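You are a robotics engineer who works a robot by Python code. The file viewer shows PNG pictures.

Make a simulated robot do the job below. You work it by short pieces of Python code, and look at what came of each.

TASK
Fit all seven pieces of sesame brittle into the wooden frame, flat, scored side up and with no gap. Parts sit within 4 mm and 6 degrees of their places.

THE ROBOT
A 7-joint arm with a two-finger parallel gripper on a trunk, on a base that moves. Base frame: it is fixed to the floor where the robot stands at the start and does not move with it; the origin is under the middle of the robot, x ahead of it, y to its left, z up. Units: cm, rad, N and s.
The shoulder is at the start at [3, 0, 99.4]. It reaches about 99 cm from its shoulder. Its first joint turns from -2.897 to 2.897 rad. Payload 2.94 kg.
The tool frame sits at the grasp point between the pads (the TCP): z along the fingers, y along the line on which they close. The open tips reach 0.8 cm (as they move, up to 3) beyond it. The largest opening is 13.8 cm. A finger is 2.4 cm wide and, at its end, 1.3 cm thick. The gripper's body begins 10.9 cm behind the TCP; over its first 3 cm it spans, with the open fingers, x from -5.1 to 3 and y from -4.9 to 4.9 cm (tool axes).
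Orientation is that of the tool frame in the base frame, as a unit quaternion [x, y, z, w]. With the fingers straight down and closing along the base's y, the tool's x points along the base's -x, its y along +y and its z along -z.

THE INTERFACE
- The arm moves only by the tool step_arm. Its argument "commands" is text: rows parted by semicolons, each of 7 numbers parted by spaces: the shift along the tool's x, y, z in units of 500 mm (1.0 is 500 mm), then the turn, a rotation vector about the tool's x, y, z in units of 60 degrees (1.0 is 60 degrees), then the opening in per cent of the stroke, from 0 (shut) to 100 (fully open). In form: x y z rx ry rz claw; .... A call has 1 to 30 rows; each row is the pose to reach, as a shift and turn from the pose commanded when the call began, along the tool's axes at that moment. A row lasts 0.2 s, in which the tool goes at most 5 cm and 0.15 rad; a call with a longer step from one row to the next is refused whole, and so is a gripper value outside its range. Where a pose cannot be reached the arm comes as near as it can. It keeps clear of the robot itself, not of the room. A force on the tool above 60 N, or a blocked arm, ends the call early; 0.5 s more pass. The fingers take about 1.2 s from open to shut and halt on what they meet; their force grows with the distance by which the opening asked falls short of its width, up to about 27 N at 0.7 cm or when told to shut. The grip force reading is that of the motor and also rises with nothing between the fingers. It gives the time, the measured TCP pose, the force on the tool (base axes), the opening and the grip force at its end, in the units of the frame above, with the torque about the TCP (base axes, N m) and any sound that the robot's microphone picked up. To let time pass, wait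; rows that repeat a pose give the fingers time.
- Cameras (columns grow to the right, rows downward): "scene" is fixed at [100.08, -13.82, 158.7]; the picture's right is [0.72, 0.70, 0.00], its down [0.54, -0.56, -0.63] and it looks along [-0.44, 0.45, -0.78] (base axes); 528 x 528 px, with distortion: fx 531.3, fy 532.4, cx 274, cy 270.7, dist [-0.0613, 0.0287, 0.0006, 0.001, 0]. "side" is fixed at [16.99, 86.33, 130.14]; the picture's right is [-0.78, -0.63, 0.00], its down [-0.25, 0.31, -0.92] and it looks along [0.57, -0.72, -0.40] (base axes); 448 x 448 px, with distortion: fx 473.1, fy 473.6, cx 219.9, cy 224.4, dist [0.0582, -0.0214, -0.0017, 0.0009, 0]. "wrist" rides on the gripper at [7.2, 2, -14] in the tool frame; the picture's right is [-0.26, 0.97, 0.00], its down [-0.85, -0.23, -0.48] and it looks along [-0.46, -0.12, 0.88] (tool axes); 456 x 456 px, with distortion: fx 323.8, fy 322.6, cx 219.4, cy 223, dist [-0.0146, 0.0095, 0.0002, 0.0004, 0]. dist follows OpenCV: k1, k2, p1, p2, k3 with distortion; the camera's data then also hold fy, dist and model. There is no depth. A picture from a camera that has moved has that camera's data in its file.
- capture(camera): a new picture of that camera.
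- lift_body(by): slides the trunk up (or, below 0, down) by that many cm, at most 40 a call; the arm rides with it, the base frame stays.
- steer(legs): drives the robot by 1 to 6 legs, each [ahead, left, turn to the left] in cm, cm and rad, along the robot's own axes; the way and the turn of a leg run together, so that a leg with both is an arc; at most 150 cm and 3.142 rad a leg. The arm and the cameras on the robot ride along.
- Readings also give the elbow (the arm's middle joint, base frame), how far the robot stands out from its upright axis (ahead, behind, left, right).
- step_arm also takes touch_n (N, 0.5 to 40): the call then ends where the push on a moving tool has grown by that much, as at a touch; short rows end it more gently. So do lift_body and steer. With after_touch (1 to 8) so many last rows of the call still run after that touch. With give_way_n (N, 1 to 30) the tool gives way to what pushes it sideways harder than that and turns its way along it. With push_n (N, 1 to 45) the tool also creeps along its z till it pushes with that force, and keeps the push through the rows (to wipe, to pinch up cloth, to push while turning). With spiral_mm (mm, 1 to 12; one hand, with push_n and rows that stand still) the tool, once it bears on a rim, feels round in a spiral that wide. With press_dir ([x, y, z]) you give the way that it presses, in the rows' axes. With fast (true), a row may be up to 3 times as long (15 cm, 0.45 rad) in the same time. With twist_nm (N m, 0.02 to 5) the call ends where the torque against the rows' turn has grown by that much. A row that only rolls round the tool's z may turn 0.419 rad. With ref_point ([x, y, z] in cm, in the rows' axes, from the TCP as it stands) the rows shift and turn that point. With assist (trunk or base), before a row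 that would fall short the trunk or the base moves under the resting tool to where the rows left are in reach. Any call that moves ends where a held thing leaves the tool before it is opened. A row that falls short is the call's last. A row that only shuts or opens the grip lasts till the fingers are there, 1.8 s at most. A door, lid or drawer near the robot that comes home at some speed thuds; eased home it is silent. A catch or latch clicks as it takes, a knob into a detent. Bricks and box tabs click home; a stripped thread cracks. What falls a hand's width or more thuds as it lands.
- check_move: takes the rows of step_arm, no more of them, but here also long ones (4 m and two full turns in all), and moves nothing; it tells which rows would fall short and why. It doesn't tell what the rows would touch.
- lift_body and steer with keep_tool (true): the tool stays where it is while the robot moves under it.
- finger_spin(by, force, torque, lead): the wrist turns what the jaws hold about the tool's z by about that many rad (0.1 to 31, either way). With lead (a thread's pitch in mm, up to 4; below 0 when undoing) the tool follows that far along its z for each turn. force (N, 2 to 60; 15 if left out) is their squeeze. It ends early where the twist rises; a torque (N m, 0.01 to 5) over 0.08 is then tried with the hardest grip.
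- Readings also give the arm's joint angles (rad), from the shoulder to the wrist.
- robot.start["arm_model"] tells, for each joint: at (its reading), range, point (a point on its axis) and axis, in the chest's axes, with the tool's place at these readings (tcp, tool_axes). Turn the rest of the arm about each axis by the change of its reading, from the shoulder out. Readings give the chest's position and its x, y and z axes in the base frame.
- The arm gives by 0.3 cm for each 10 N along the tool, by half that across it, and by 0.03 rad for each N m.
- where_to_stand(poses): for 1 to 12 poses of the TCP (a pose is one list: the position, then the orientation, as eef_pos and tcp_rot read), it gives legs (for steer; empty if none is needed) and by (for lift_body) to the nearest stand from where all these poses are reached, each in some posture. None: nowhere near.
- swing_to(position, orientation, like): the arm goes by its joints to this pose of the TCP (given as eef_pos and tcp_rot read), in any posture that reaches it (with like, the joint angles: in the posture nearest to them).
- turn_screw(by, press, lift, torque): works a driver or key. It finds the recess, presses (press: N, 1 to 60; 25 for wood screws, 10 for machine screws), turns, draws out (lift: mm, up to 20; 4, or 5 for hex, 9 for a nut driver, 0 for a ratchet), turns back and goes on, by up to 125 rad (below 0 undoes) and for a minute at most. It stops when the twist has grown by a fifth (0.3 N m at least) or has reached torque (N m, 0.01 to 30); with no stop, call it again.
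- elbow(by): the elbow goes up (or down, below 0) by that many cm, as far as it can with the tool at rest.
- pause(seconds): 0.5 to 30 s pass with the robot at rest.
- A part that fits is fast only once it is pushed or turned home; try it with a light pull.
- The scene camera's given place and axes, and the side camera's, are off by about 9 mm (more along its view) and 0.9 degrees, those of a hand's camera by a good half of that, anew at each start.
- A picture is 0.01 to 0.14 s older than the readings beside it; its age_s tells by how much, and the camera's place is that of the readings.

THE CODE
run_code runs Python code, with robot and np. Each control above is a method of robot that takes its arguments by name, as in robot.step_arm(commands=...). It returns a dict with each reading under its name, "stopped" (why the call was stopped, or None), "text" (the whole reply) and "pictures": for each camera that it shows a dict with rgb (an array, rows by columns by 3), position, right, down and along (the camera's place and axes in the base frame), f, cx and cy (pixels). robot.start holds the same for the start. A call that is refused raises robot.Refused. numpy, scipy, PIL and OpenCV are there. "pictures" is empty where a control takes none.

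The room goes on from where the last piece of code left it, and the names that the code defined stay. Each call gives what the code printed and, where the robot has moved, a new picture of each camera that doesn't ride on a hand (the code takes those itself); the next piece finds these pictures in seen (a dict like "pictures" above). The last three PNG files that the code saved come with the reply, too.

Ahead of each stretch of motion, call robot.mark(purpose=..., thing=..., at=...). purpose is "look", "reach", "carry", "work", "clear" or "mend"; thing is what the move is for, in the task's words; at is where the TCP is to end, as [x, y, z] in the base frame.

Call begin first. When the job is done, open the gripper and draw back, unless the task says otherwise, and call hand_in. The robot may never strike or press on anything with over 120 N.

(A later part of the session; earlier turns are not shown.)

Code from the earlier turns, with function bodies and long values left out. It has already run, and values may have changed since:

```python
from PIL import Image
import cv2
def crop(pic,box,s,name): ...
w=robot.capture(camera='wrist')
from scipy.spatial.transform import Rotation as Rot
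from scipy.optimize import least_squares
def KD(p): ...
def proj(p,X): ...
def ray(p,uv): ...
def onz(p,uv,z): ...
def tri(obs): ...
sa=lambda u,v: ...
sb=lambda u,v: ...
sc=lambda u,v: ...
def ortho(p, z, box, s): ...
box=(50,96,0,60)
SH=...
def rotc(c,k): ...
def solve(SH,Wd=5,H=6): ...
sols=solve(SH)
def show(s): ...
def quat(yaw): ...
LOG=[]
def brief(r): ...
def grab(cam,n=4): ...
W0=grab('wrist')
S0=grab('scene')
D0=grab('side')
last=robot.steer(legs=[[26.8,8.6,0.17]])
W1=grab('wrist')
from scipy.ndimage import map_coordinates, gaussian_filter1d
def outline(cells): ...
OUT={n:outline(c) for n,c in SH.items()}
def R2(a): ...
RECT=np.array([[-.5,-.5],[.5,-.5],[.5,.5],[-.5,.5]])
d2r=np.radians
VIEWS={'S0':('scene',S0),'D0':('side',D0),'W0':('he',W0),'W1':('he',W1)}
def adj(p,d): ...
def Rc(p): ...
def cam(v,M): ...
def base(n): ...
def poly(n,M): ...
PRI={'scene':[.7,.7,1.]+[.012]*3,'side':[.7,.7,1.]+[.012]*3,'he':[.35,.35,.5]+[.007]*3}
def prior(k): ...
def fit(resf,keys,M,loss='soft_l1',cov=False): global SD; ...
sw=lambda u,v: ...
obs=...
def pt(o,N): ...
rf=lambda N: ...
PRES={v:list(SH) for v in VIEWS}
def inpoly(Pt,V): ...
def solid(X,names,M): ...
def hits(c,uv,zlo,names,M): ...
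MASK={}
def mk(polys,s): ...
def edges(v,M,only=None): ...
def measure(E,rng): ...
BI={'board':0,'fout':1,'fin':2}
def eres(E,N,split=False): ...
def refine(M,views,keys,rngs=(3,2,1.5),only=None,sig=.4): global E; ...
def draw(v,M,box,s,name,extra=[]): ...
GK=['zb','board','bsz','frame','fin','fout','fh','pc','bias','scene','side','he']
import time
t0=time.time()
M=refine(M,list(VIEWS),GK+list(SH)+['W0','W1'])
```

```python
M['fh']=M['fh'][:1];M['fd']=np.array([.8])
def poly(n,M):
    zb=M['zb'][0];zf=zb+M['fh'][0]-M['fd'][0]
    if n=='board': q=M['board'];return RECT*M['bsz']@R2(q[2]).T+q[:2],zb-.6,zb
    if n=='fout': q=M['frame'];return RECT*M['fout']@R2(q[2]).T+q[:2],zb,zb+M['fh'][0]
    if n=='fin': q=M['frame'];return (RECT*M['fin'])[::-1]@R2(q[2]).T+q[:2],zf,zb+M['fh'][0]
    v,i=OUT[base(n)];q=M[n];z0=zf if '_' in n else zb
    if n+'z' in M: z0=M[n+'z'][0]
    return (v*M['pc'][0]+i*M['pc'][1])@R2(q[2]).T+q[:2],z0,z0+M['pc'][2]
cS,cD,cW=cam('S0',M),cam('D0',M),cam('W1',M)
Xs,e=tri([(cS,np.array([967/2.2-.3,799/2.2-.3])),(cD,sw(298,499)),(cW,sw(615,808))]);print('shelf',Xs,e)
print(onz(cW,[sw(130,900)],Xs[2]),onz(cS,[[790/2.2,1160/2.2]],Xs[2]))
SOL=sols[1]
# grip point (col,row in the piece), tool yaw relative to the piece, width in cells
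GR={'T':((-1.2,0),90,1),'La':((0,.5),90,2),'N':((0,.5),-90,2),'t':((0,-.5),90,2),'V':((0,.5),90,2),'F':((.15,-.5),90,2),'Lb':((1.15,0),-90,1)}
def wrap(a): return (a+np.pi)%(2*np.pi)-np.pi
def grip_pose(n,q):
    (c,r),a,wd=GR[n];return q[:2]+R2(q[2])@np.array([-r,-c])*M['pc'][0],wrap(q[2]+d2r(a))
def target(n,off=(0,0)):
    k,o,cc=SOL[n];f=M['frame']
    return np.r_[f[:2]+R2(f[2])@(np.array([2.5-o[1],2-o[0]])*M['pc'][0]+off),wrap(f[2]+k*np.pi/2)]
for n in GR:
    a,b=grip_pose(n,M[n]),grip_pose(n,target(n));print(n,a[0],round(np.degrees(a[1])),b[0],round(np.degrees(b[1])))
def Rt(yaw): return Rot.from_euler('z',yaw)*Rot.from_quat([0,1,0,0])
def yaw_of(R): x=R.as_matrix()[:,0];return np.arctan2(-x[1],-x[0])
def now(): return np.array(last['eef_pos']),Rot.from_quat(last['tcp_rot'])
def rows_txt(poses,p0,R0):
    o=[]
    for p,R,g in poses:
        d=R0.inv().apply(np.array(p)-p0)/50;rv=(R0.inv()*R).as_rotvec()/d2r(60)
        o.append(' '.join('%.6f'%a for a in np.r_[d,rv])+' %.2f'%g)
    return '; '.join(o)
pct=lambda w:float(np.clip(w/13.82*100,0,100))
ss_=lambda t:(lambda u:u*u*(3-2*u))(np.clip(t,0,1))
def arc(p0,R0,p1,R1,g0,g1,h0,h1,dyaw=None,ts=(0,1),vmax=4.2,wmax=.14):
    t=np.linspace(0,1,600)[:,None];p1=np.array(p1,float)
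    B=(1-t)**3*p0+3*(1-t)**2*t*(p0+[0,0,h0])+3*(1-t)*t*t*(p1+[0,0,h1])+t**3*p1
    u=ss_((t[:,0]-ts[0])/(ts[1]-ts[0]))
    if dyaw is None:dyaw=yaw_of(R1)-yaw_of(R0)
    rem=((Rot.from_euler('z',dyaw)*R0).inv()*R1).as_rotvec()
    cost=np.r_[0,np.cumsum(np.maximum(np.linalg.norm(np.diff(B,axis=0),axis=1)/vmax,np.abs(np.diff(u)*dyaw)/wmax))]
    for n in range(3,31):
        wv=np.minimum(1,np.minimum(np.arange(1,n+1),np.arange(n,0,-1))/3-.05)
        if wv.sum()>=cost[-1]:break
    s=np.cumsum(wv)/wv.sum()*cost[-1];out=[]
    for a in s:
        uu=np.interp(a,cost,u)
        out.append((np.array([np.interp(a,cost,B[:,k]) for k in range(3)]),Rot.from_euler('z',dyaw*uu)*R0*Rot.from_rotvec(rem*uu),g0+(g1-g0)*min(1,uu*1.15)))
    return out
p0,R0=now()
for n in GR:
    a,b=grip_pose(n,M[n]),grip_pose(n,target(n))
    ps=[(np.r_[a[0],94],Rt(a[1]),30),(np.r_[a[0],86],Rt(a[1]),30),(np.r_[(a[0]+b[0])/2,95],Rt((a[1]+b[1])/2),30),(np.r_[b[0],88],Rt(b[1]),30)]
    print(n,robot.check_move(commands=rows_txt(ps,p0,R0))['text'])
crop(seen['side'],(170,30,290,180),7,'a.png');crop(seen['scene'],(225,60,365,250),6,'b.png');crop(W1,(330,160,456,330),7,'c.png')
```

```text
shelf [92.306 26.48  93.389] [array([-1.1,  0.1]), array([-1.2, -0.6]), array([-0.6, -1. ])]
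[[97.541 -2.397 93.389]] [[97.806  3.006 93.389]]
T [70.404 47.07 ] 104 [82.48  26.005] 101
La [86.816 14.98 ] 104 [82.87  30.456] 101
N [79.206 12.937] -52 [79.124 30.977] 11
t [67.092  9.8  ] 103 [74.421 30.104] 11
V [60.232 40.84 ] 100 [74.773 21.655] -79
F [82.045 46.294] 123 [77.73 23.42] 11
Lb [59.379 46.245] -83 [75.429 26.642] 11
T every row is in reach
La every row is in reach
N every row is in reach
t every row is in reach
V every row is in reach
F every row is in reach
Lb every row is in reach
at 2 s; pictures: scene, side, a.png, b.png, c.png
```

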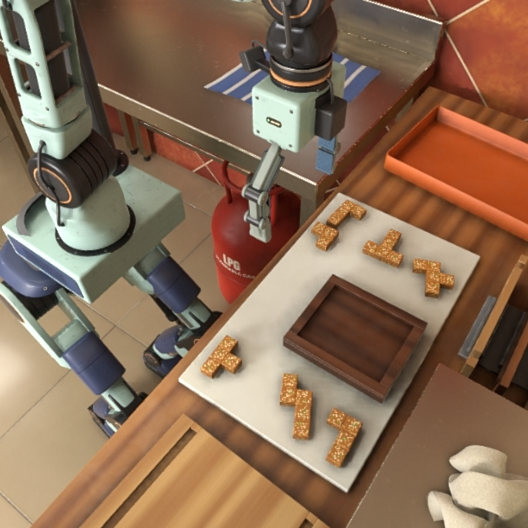

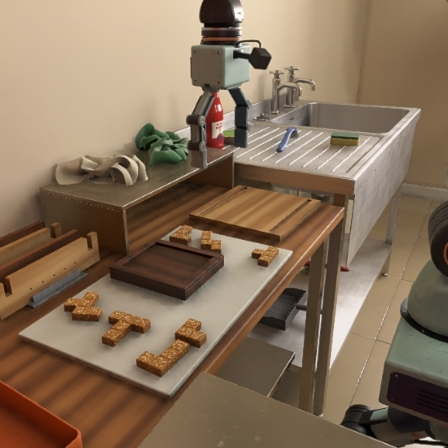

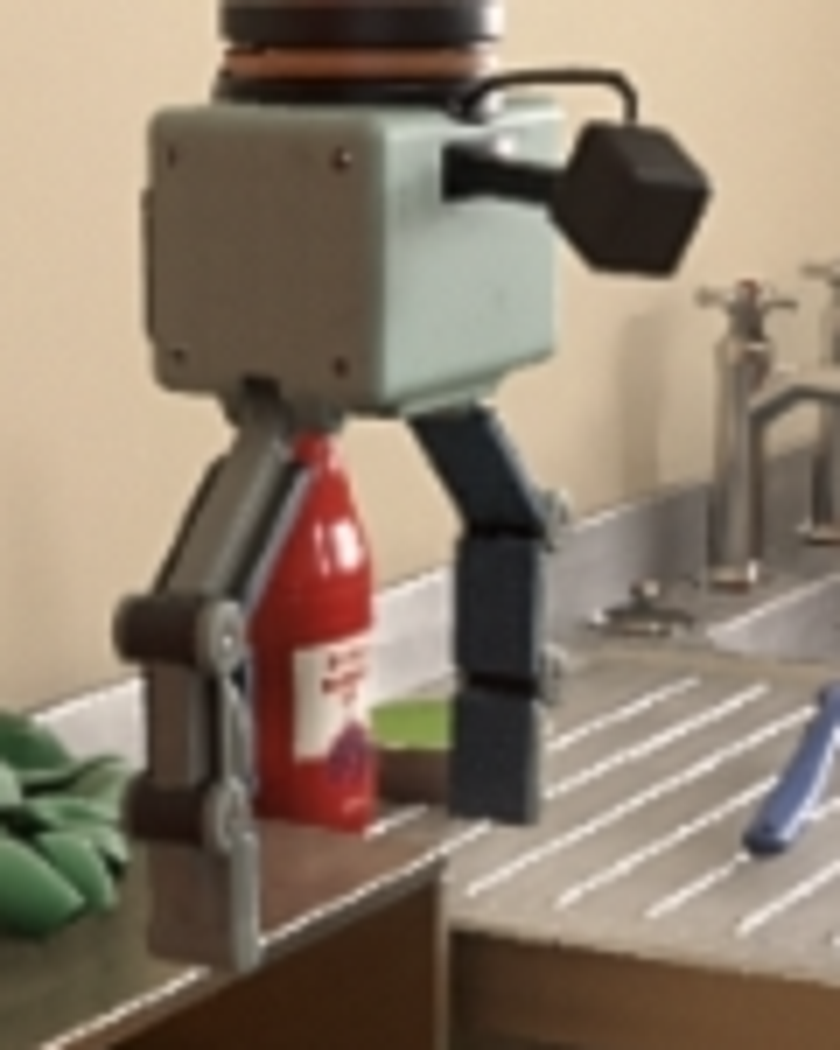

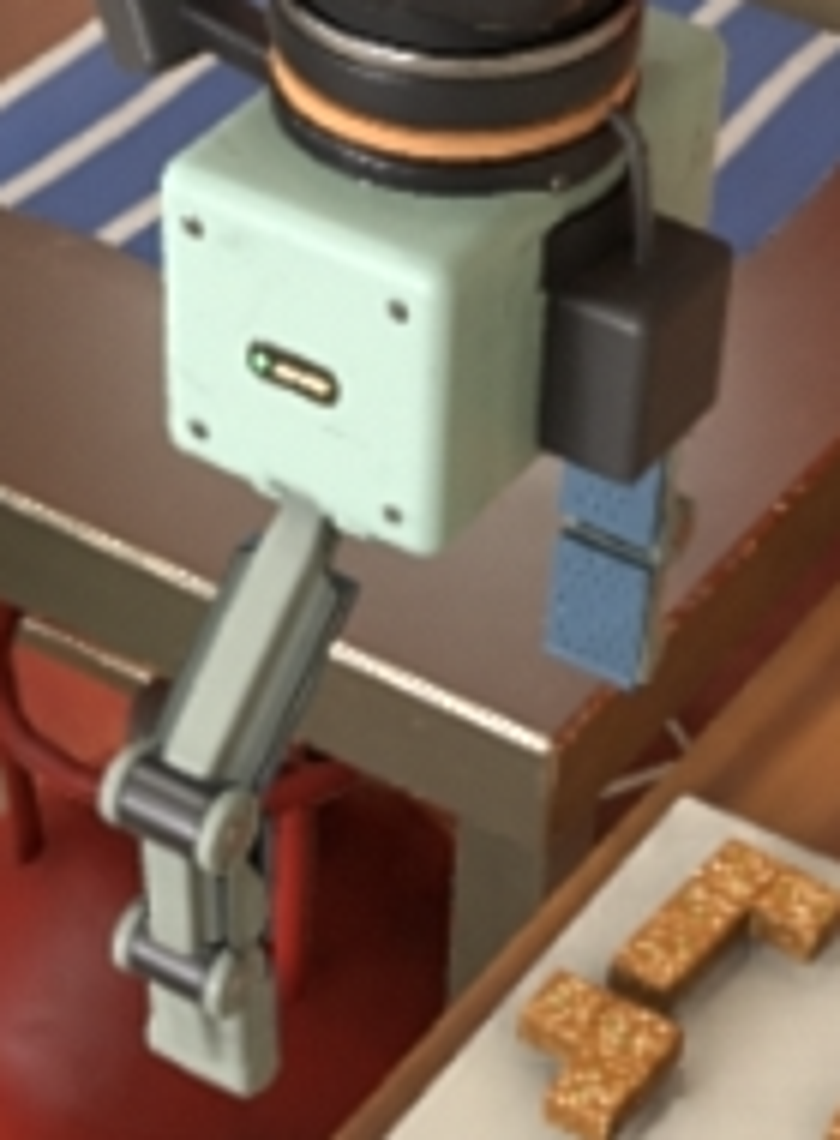

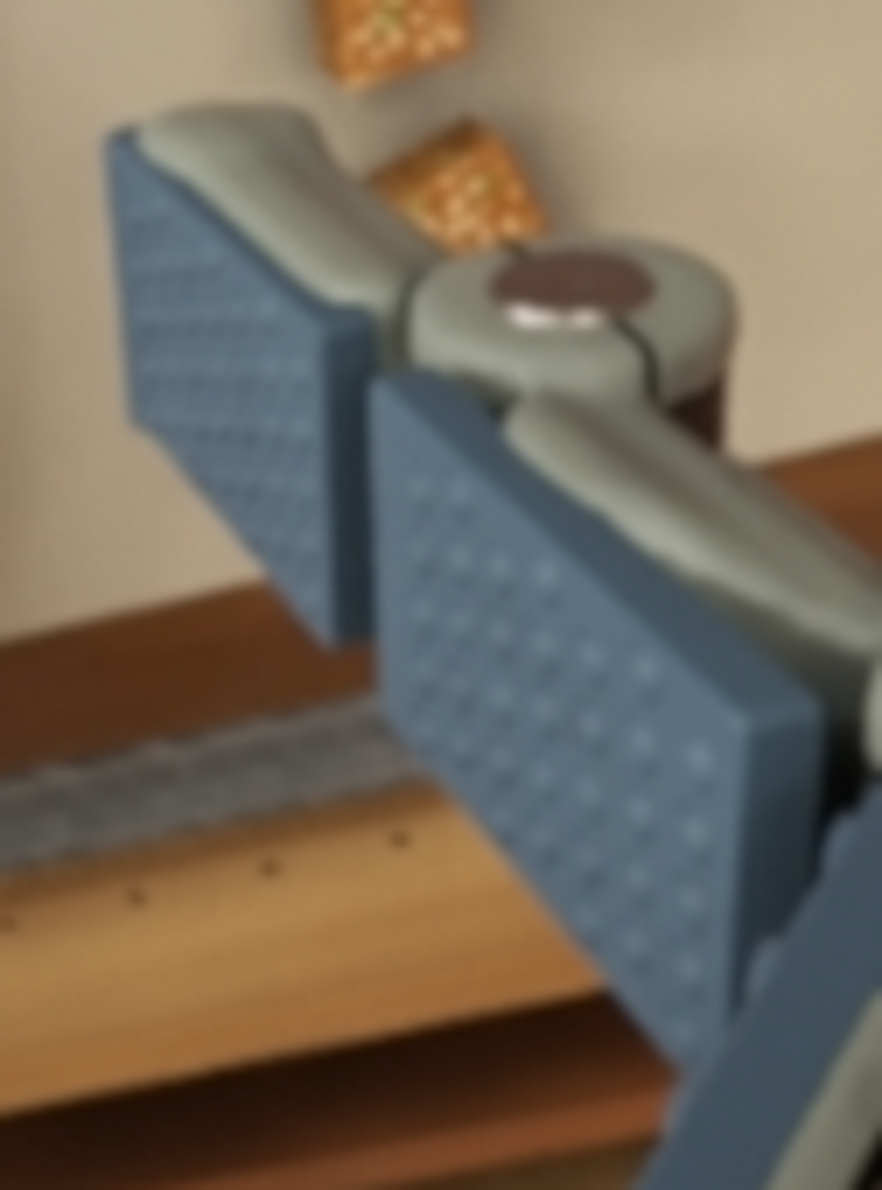

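```python
def run(poses,**kw):
    global last
    p0,R0=now()
    last=robot.step_arm(commands=rows_txt(poses,p0,R0),**kw);LOG.append((poses[-1],last))
    p,R=now();print('rows',len(poses),'stop',last['stopped'],'t',last['time'],'pos',p,'err',p-poses[-1][0],'rot err',(R*poses[-1][1].inv()).as_rotvec(),'F',last['wrist_force'],'Tq',last['torque'],'w',last['grip_width'],last['grasp_force'],'chest',last['chest position'])
    ex=[l for l in last['text'].split('\n') if l.split(':')[0] not in robot.start]
    if ex:print(ex)
    return last
STATE=list(SH)
def look(v):
    p=grab('wrist',6);p['r']=last;VIEWS[v]=('he',p);M[v]=np.zeros(6);PRES[v]=list(STATE)
    p0,R0=now();print('cam in tool',R0.inv().apply(p['position']-p0),(R0.inv()*Rot.from_matrix(Rc(p).T)).as_rotvec())
    return p
xy,yw=grip_pose('T',M['T'])
robot.mark(purpose='reach',thing='large T-shaped piece of sesame brittle',at=[float(xy[0]),float(xy[1]),86.3])
p0,R0=now()
run(arc(p0,R0,np.r_[xy,90.3],Rt(yw),100,pct(4.2),0,7))
look('W2');print(last['joint angles'])
draw('W2',M,(0,0,456,456),2.4,'a.png')
```

```text
rows 15 stop None t 5.6 pos [70.51 47.02 90.51] err [ 0.106 -0.05   0.21 ] rot err [-0.004  0.001  0.003] F [0.2, 0.2, -0.3] Tq [-0.02, 0.01, -0.01] w 4.24 0.1 chest [25.82, 10.9, 99.53]
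["joints allow a turn about the tool's z of: [4.712, -2.443]"]
cam in tool [  7.106   1.925 -13.868] [-0.349 -0.455  1.793]
[-0.344, 0.557, 0.284, 1.435, -0.164, 1.175, -0.993]
at 6 s; pictures: scene, side, a.png
```

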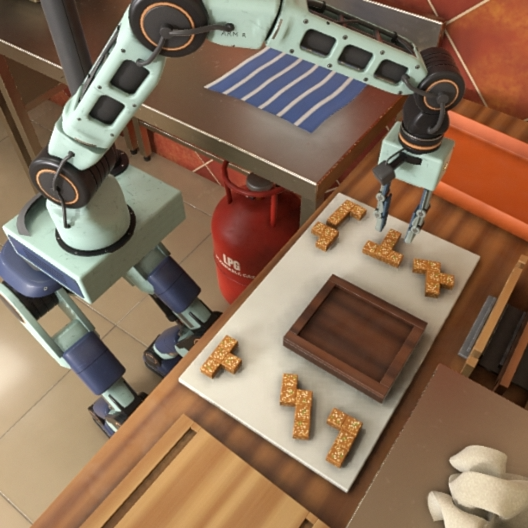

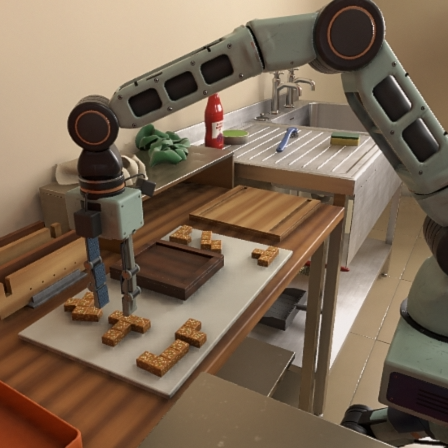

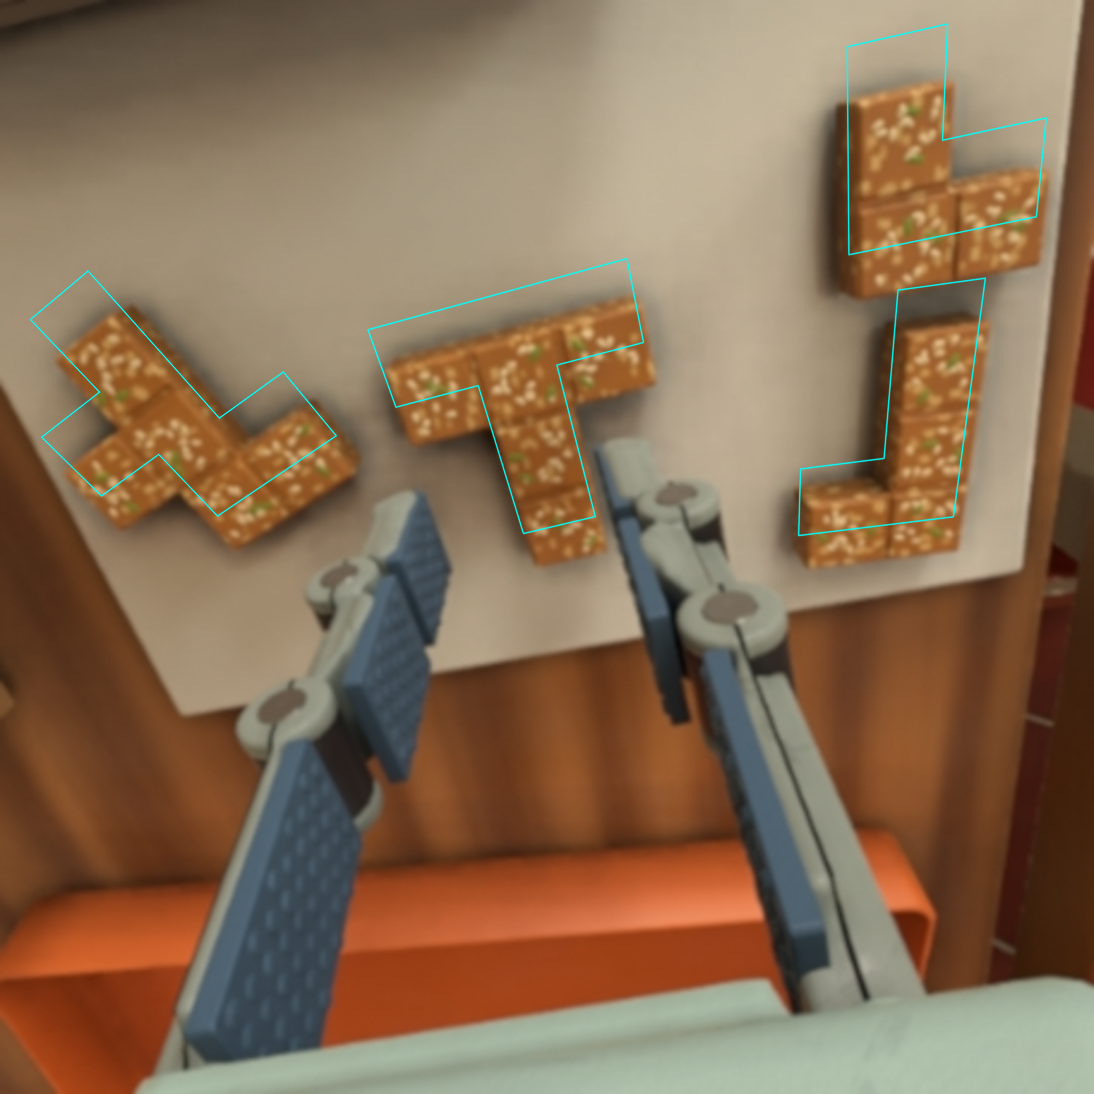

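```python
CT=np.array([7.13,1.98,-13.84]);_p,_R=now();RCT=(_R.inv()*Rot.from_matrix(Rc(VIEWS['W2'][1]).T))
def toolcam(M):
    p={k:W1[k] for k in('f','fy','cx','cy','dist')};p['position']=CT;p['R']=RCT.as_matrix().T;return adj(p,M['he'])
def fmask(wd,M,dil=9):
    c=toolcam(M);m=np.zeros((456,456),np.uint8);h=wd/2
    for s in(-1,1):
        for pts in([(x,y,z) for x in(-1.2,1.2) for y in(h,h+1.3) for z in(0,3)],
                   [(x,y,z) for x in(-1.55,1.55) for y in(h+.3,h+2.) for z in(-5,.5)]+[(x,h,z) for x in(-1.2,1.2) for z in(-5,.5)],
                   [(x,y,-4.5) for x in(-1.3,1.3) for y in(h,h+2)]+[(x,y,-11) for x in(-1.3,1.3) for y in(1.6,3.8)]):
            uv=proj(c,np.array(pts)*[1,s,1]);cv2.fillConvexPoly(m,cv2.convexHull(np.round(uv).astype(np.int32)),1)
    m[405:]=1
    return cv2.dilate(m,np.ones((dil,dil),np.uint8))>0
def nearest(v,n,uvp):
    V,z0,z1=poly(n,M);uv=proj(cam(v,M),np.c_[V,np.full(len(V),z1)]);return int(np.linalg.norm(uv-uvp,axis=1).argmin())
o2=[('W2',n,nearest('W2',n,sw(*a)),1,sw(*b)) for n,a,b in[('T',(524,533),(536,567)),('T',(595,516),(606,550)),('T',(644,342),(656,382)),('T',(396,407),(412,446)),('F',(218,515),(237,549)),('F',(31,319),(58,362)),('V',(1037,216),(1038,264)),('V',(847,47),(858,103)),('Lb',(953,516),(957,549)),('Lb',(799,535),(806,567))]]
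PRI['W2']=[3]*3+[.03]*3
M=fit(lambda N:np.concatenate([(proj(cam(o[0],N),pt(o,N))[0]-o[4])/.6 for o in o2]),['W2'],M);print(M['W2'])
MASK['W2']=fmask(4.24,M,21)
M=refine(M,['W2'],['W2'],rngs=(3,))
del PRI['W2']
PRI['W0']=[.15]*3+[.003]*3
def prior(k):
    if k in PRI: return np.array(PRI[k])
    if k in VIEWS: return np.array([.05]*3+[.0015]*3)
M=refine(M,list(VIEWS),GK+list(SH)+['W0','W1','W2'],rngs=(2,1.5))
for k in SD:print(k,M[k],SD[k])
draw('W2',M,(0,0,456,456),2.4,'a.png')
tc=toolcam(M);print(tc['position'])
def onplane(c,uv,ax,val):
    d=ray(c,uv);o=c['position'];return o+d*((val-o[ax])/d[:,ax])[:,None]
print('open R',onplane(tc,[(330+107/7-.43,160+135/7-.43),(330+130/7-.43,160+420/7-.43)],1,6.91))
print('open L',onplane(tc,[sw(214,581),sw(257,660)],1,-6.91))
print('4.2 L',onplane(tc,[sw(421,492),sw(452,570)],1,-2.12))
print('4.2 R',onplane(tc,[sw(595,449)],0,1.2))
im=VIEWS['W2'][1]['rgb'].copy();im[fmask(4.24,M,1)]//=2;Image.fromarray(im).resize((1094,1094),Image.BICUBIC).save('b.png')
```

```text
[-0.471 -1.057 -0.514 -0.002  0.002  0.001]
{'W2': (297, 0.46)}
{'S0': (309, 0.26), 'D0': (151, 0.19), 'W0': (103, 0.24), 'W1': (388, 0.2), 'W2': (308, 0.11)}
zb [83.108] [0.373]
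board [73.171 30.308  0.188] [0.091 0.09  0.004]
bsz [29.651 49.704] [0.115 0.172]
frame [77.868 27.649  0.183] [0.105 0.103 0.004]
fin [14.549 12.11 ] [0.066 0.056]
fout [17.607 15.332] [0.073 0.064]
fh [2.59] [0.021]
pc [2.394 0.055 1.231] [0.009 0.005 0.016]
bias [-0.413 -0.497  0.313 -0.133] [0.121 0.124 0.112 0.047]
scene [ 0.177  0.548  1.946 -0.011 -0.003 -0.012] [0.275 0.268 0.374 0.001 0.003 0.003]
side [-0.116 -0.458 -1.066 -0.008 -0.001  0.001] [0.263 0.348 0.281 0.002 0.004 0.002]
he [ 0.089 -0.735 -1.077  0.003  0.006  0.002] [0.082 0.18  0.314 0.001 0.002 0.003]
La [87.19  15.724  0.24 ] [0.151 0.148 0.007]
Lb [58.37  49.393  0.117] [0.074 0.071 0.004]
V [60.723 41.468  0.18 ] [0.062 0.061 0.004]
t [65.202 10.041  0.217] [0.122 0.112 0.006]
T [70.397 44.693  0.242] [0.085 0.082 0.004]
F [80.121 46.317  0.558] [0.114 0.112 0.004]
N [79.389 14.138  0.66 ] [0.135 0.13  0.005]
W0 [-0.003 -0.111  0.176 -0.001  0.    -0.001] [0.111 0.101 0.107 0.002 0.002 0.001]
W1 [ 0.009  0.011 -0.031 -0.    -0.    -0.001] [0.048 0.048 0.044 0.001 0.001 0.001]
W2 [-0.006 -0.014  0.001  0.001  0.001  0.001] [0.05  0.049 0.047 0.001 0.001 0.001]
[  8.227   2.369 -14.435]
open R [[ 1.216  6.91   0.414]
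 [-1.157  6.91   0.485]]
open L [[ 1.044 -6.91   0.758]
 [-1.301 -6.91   0.757]]
4.2 L [[ 1.107 -2.12   2.742]
 [-1.316 -2.12   2.937]]
4.2 R [[1.2   2.222 2.475]]
at 6 s; pictures: a.png, b.png
```

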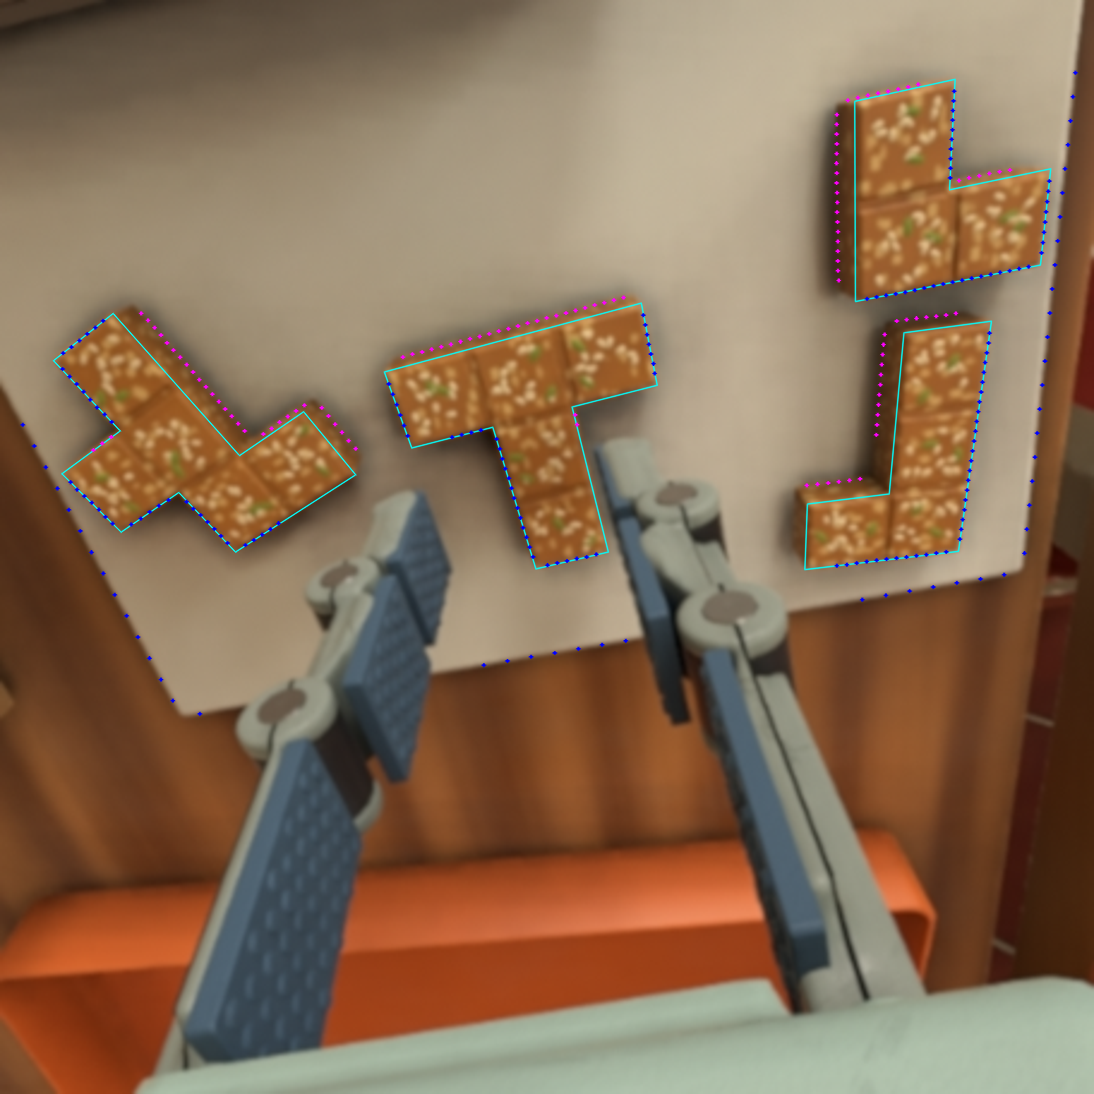

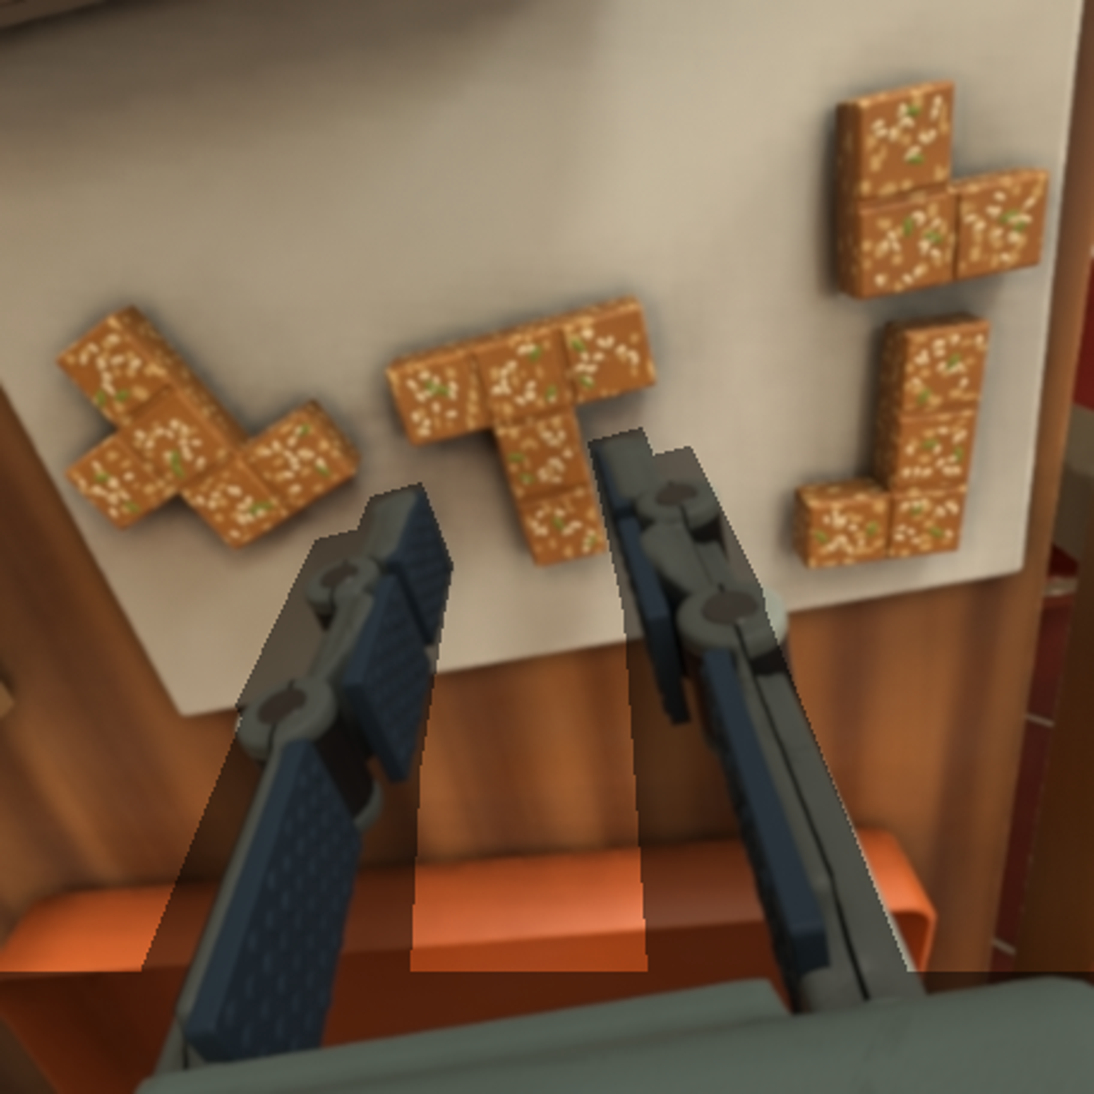

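```python
def down(p1,R1,g,zs,fr=.6):
    # rows at heights zs; sideways and turning corrections are done in the upper part
    p0,R0=now();rv=(R0.inv()*R1).as_rotvec();out=[]
    for z in zs:
        u=min(1,abs(z-p0[2])/max(1e-6,fr*abs(zs[-1]-p0[2])))
        out.append((np.r_[p0[:2]+(np.array(p1[:2])-p0[:2])*u,z],R0*Rot.from_rotvec(rv*u),g))
    return out
def vis_delta(v):
    # rigid motion that takes the reported camera pose to the fitted one
    a=VIEWS[v][1];b=adj(a,M[v]);dR=Rot.from_matrix(b['R'].T@Rc(a));return dR,b['position']-dR.apply(a['position'])
xy,yw=grip_pose('T',M['T']);print(xy,yw)
zs=list(np.arange(90.1,86.3,-.48))+list(np.arange(86.35,85.4,-.07))
run(down(xy,Rt(yw),pct(4.2),zs,.5),touch_n=3)
look('W3');MASK['W3']=fmask(last['grip_width'],M)
M=refine(M,['W3'],['W3'],rngs=(4,2));print(M['W3'],cam('W3',M)['position'])
draw('W3',M,(0,0,456,456),2.4,'a.png')
```

```text
[69.709 47.482] 1.8127524774846968
rows 22 stop stopped in row 15: the force on the tool changed by as much as was asked; the commanded pose now lies on the row's line, as far along as the tool got t 9.0 pos [69.74 47.48 85.95] err [ 0.031 -0.002  0.51 ] rot err [ 0.002 -0.004 -0.004] F [0.4, -0.7, 0.2] Tq [-0.03, 0.02, 0.02] w 4.24 0.0 chest [25.81, 10.89, 99.53]
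["joints allow a turn about the tool's z of: [4.712, -2.618]", "stopped in row 15: the force on the tool changed by as much as was asked; the commanded pose now lies on the row's line, as far along as the tool got"]
cam in tool [  7.148   2.11  -13.846] [-0.346 -0.456  1.793]
{'W3': (321, 0.18)}
[-0.038  0.036 -0.071 -0.003 -0.001  0.001] [ 69.232  38.847 100.45 ]
at 9 s; pictures: scene, side, a.png
```

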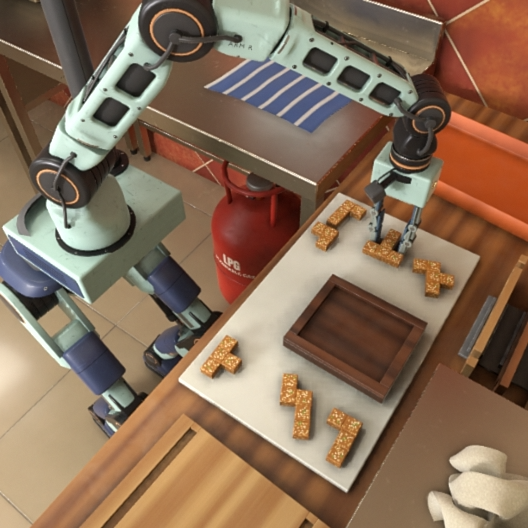

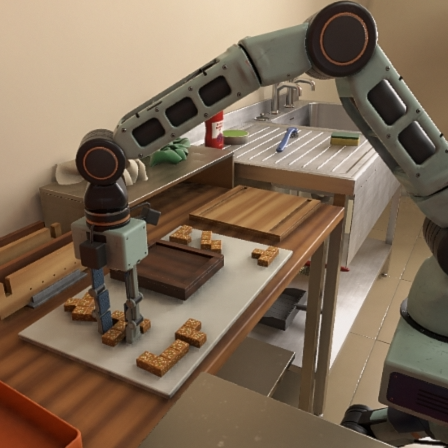

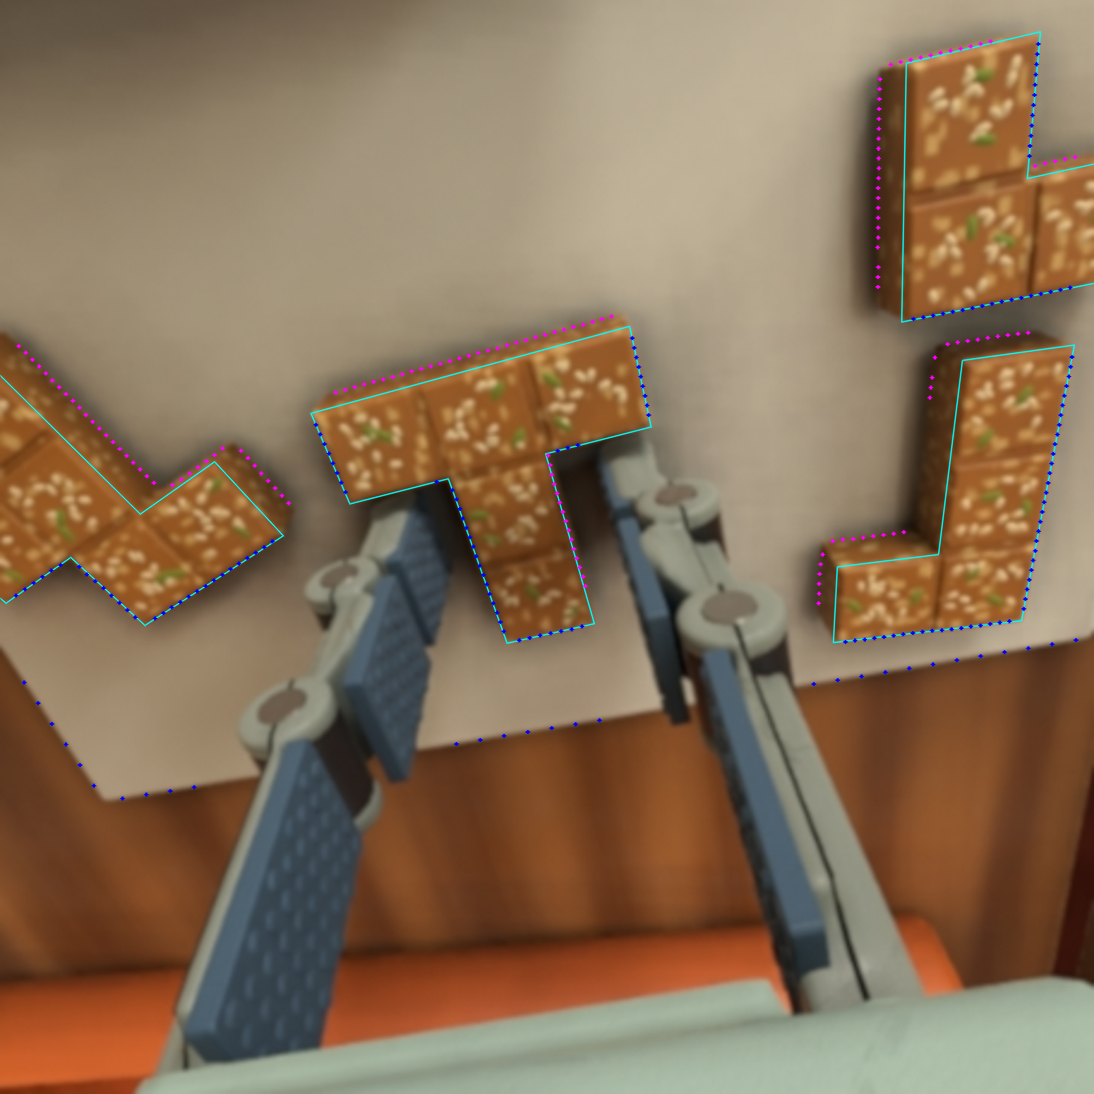

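```python
p0,R0=now()
p1=np.r_[xy,86.58]
run([(p1,Rt(yw),pct(3.4)),(p1,Rt(yw),pct(1.7))])
look('W4');MASK['W4']=fmask(last['grip_width'],M)
def alias(n,tag):
    k=n+tag;OUT[k.split('_')[0]]=OUT[n];return k
k=alias('T','g');M[k]=M['T'].copy();PRES['W4']=[k if a=='T' else a for a in STATE]
M=refine(M,['W4'],['W4',k],rngs=(4,2));print(M['W4'],cam('W4',M)['position'],M[k]-M['T'])
draw('W4',M,(0,0,456,456),2.4,'a.png')
```

```text
rows 2 stop None t 9.9 pos [69.63 47.45 86.51] err [-0.079 -0.032 -0.07 ] rot err [0.005 0.006 0.002] F [-0.3, -0.2, -0.6] Tq [0.02, -0.01, -0.01] w 2.32 21.1 chest [25.81, 10.9, 99.53]
["joints allow a turn about the tool's z of: [4.712, -2.618]"]
cam in tool [  7.309   1.981 -13.987] [-0.346 -0.455  1.792]
{'W4': (279, 0.14)}
[-0.017  0.058  0.058 -0.002  0.001  0.001] [ 69.47   38.727 101.027] [-0.093 -0.032  0.005]
at 10 s; pictures: scene, side, a.png
```

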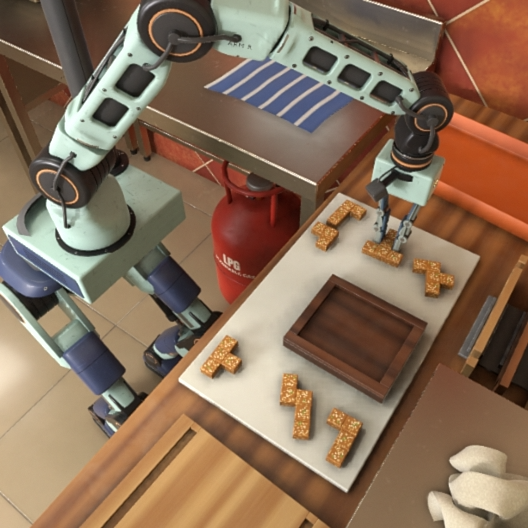

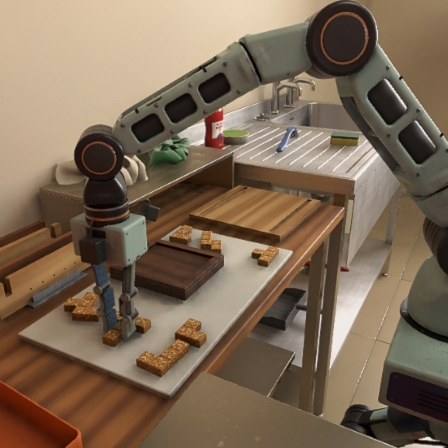

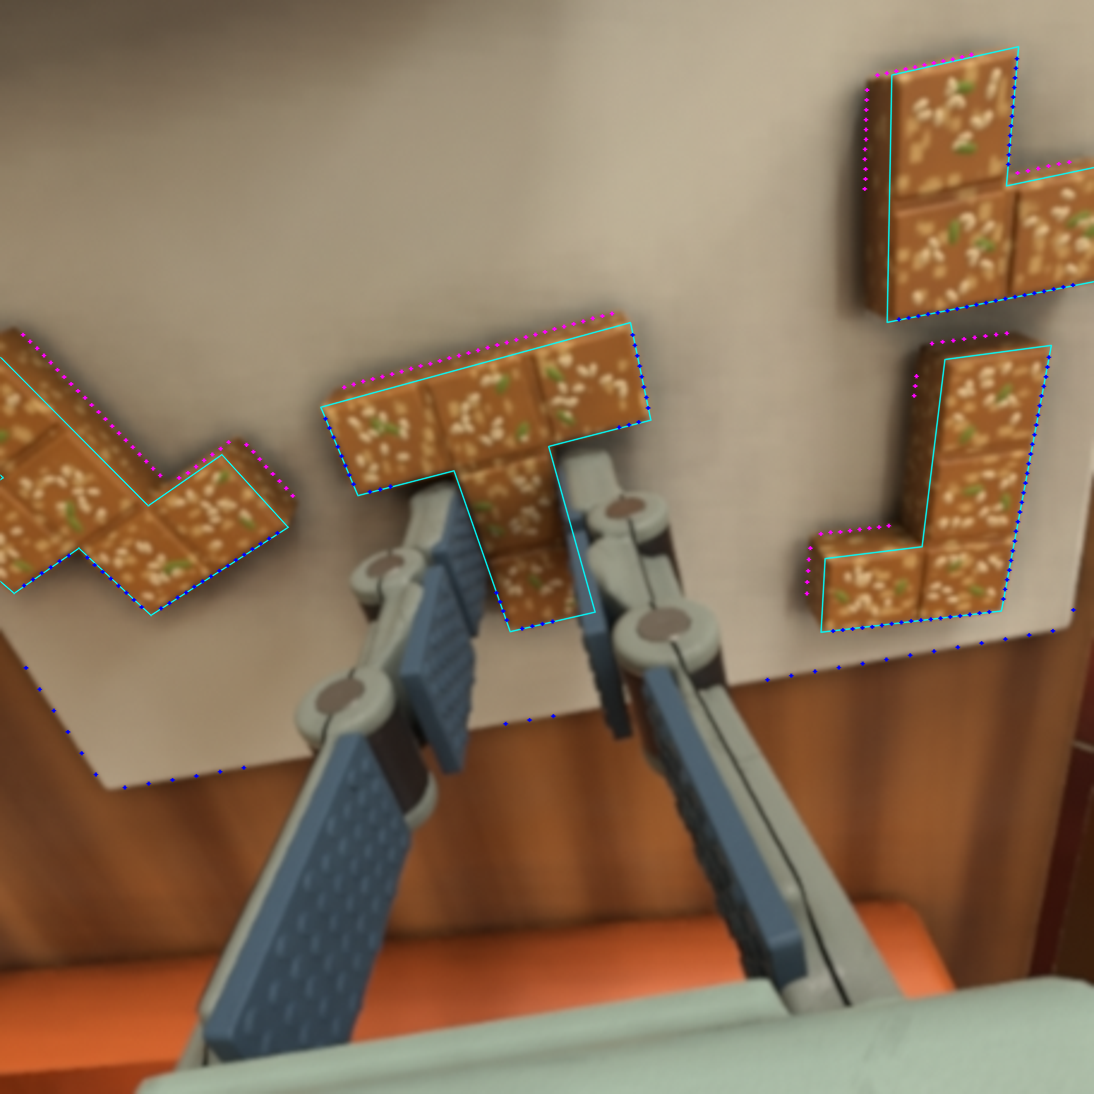

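```python
def vtcp(v):
    c=cam(v,M);t=toolcam(M);R=Rot.from_matrix(c['R'].T@t['R']);return c['position']-R.apply(t['position']),R
AM=robot.start['arm_model']
def fk(r):
    p=np.array(AM['tcp']);R=Rot.from_matrix(np.array(AM['tool_axes']).T)
    for i in range(6,-1,-1):
        a=np.array(AM['axis'][i]);Q=Rot.from_rotvec(a/np.linalg.norm(a)*(r['joint angles'][i]-AM['at'][i]));o=np.array(AM['point'][i]);p=o+Q.apply(p-o);R=Q*R
    C=Rot.from_matrix(np.array(r['chest axes']).T);return C.apply(p)+r['chest position'],C*R
def tilt(R): return np.r_[(R*Rt(yaw_of(R)).inv()).as_rotvec()[:2],yaw_of(R)]
def cmp(v):
    r=VIEWS[v][1]['r'];a,b=vtcp(v),fk(r)
    print(v,'vis',a[0],tilt(a[1]),'| read-vis',r['eef_pos']-a[0],tilt(Rot.from_quat(r['tcp_rot']))-tilt(a[1]),'| fk-vis',b[0]-a[0],tilt(b[1])-tilt(a[1]))
for v in('W0','W1','W2','W3','W4'):cmp(v)
def inhand(v,k):
    p,R=vtcp(v);q=M[k];return R.inv().apply(np.r_[q[:2],poly(k,M)[1]]-p),R.inv()*Rot.from_euler('z',q[2])
def tcp_for(H,q,z):
    R=Rot.from_euler('z',q[2])*H[1].inv();return np.r_[q[:2],z]-R.apply(H[0]),R
HOLD=inhand('W4','Tg');print(HOLD[0])
zr=lambda:M['zb'][0]+M['fh'][0]
p1,R1=tcp_for(HOLD,target('T'),zr()+1.2);print(p1,tilt(R1))
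CUR=[None,None]
def now():
    if CUR[0] is last: return vtcp(CUR[1])
    return np.array(last['eef_pos']),Rot.from_quat(last['tcp_rot'])
CUR[:]=[last,'W4']
robot.mark(purpose='carry',thing='large T-shaped piece of sesame brittle',at=[float(p1[0]),float(p1[1]),float(p1[2]-2)])
p0,R0=now();G=pct(1.7)
ps=arc(p0,R0,p1,R1,G,G,8,4,ts=(.1,.9));print(np.array([p[0] for p in ps]))
run(ps)
STATE.remove('T')
def look(v):
    p=grab('wrist',6);p['r']=last;VIEWS[v]=('he',p);M[v]=np.zeros(6);PRES[v]=list(STATE);MASK[v]=fmask(last['grip_width'],M);CUR[:]=[last,v]
    return p
def heldpts(n,H):
    vv,i=OUT[n];V=vv*M['pc'][0]+i*M['pc'][1]
    return [H[1].apply(np.c_[V,np.full(len(V),z)])+H[0] for z in(0,M['pc'][2])]
def heldmask(n,H,dil=13):
    a,b=[np.round(proj(toolcam(M),X)).astype(np.int32) for X in heldpts(n,H)];m=np.zeros((456,456),np.uint8)
    cv2.fillPoly(m,[a],1);cv2.fillPoly(m,[b],1)
    for i in range(len(a)):cv2.fillConvexPoly(m,cv2.convexHull(np.array([a[i],a[i-1],b[i-1],b[i]])),1)
    return cv2.dilate(m,np.ones((dil,dil),np.uint8))>0
look('W5');MASK['W5']|=heldmask('T',HOLD)
PRI['W5']=[.3]*3+[.003]*3
M=refine(M,['W5'],['W5'],rngs=(6,3,2));print(M['W5']);cmp('W5')
draw('W5',M,(0,0,456,456),2.4,'a.png')
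```

```text
W0 vis [ 42.808   6.176 109.182] [-0.     0.     0.001] | read-vis [ 0.002 -0.186  0.198] [-0.002 -0.     0.001] | fk-vis [ 0.038 -0.161  0.253] [ 0.001 -0.001 -0.   ]
W1 vis [ 66.846  24.095 109.36 ] [-0.001  0.003  0.173] | read-vis [ 0.074 -0.015  0.04 ] [ 0.001 -0.003 -0.   ] | fk-vis [-0.004  0.096  0.09 ] [ 0.002 -0.004  0.   ]
W2 vis [70.555 47.037 90.526] [-0.005  0.002  1.817] | read-vis [-0.045 -0.017 -0.016] [ 0.001 -0.001  0.   ] | fk-vis [-0.017  0.097  0.148] [ 0.001 -0.002 -0.001]
W3 vis [69.703 47.453 86.049] [ 0.004 -0.006  1.807] | read-vis [ 0.037  0.027 -0.099] [-0.002  0.002  0.002] | fk-vis [-0.078  0.101  0.114] [-0.001  0.002  0.001]
W4 vis [69.698 47.354 86.633] [0.005 0.005 1.816] | read-vis [-0.068  0.096 -0.123] [-0.     0.001 -0.001] | fk-vis [-0.089  0.136  0.123] [-0.001  0.002  0.001]
[2.782 0.05  3.509]
[81.838 26.32  90.424] [0.005 0.005 1.751]
[[69.79  47.196 87.794]
 [70.527 45.917 89.855]
 [72.265 42.906 91.698]
 [74.286 39.406 92.684]
 [76.356 35.819 93.097]
 [78.437 32.214 93.038]
 [80.389 28.832 92.438]
 [81.557 26.808 91.415]
 [81.838 26.32  90.424]]
rows 9 stop None t 12.1 pos [81.79 26.45 90.57] err [-0.048  0.13   0.146] rot err [ 0.003 -0.007 -0.003] F [0.1, -0.4, 2.1] Tq [0.14, 0.06, 0.03] w 2.32 20.2 chest [25.8, 10.88, 99.53]
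["joints allow a turn about the tool's z of: [5.061, -2.094]"]
{'W5': (324, 0.22)}
[-0.026 -0.123  0.125 -0.004  0.002  0.003]
W5 vis [81.775 26.464 90.464] [0.01  0.001 1.749] | read-vis [ 0.015 -0.014  0.106] [-0.001 -0.003 -0.001] | fk-vis [0.024 0.08  0.249] [-0.003 -0.002 -0.001]
at 12 s; pictures: scene, side, a.png
```

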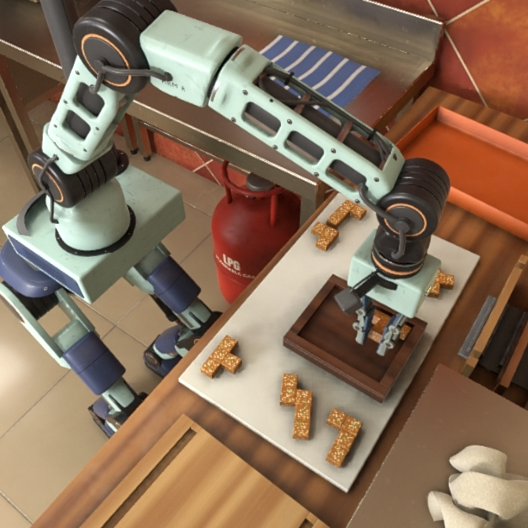

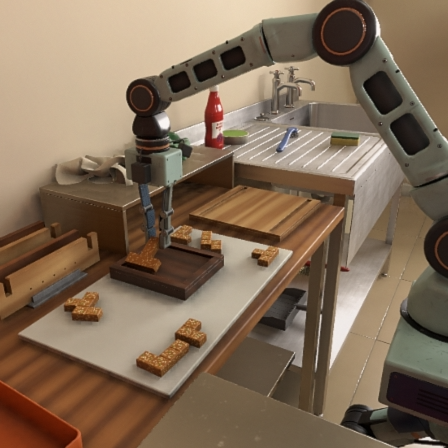

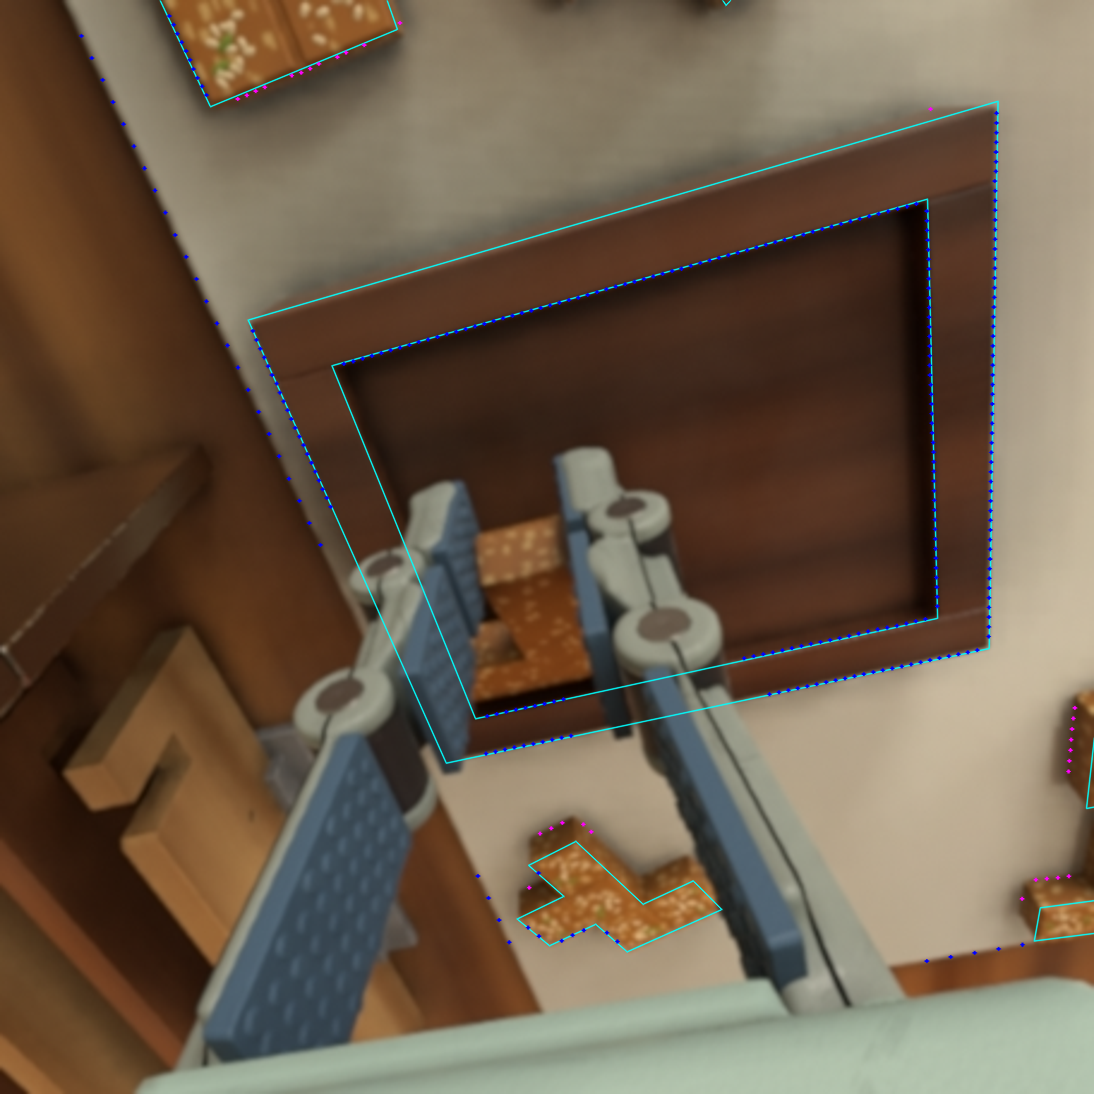

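```python
S1=grab('scene');D1=grab('side')
crop(D1,(105,200,215,295),10,'a.png');crop(S1,(330,280,440,380),10,'b.png');crop(VIEWS['W5'][1],(150,170,300,330),7,'c.png')
print(last['text'])
```

```text
time: 12.1
eef_pos: [81.79, 26.45, 90.57]
tcp_rot: [0.767, -0.642, -0.002, -0.004]
wrist_force: [0.1, -0.4, 2.1]
torque: [0.14, 0.06, 0.03]
grip_width: 2.32
grasp_force: 20.2
joint angles: [0.045, 0.553, 0.218, 1.431, -0.117, 1.168, -1.389]
elbow: [49.92, 14.83, 128.4]
joints allow a turn about the tool's z of: [5.061, -2.094]
trunk travel left (down, up): [-21.4, 24.0]
robot x, y, heading: [26.19, 10.89, 0.175]
stands out: [62.6, 28.3, 28.3, 28.3]
chest position: [25.8, 10.88, 99.53]
chest axes: [[0.9852, 0.1711, 0.0001], [-0.1711, 0.9852, 0.0001], [-0.0001, -0.0001, 1.0]]
at 12 s; pictures: a.png, b.png, c.png
```

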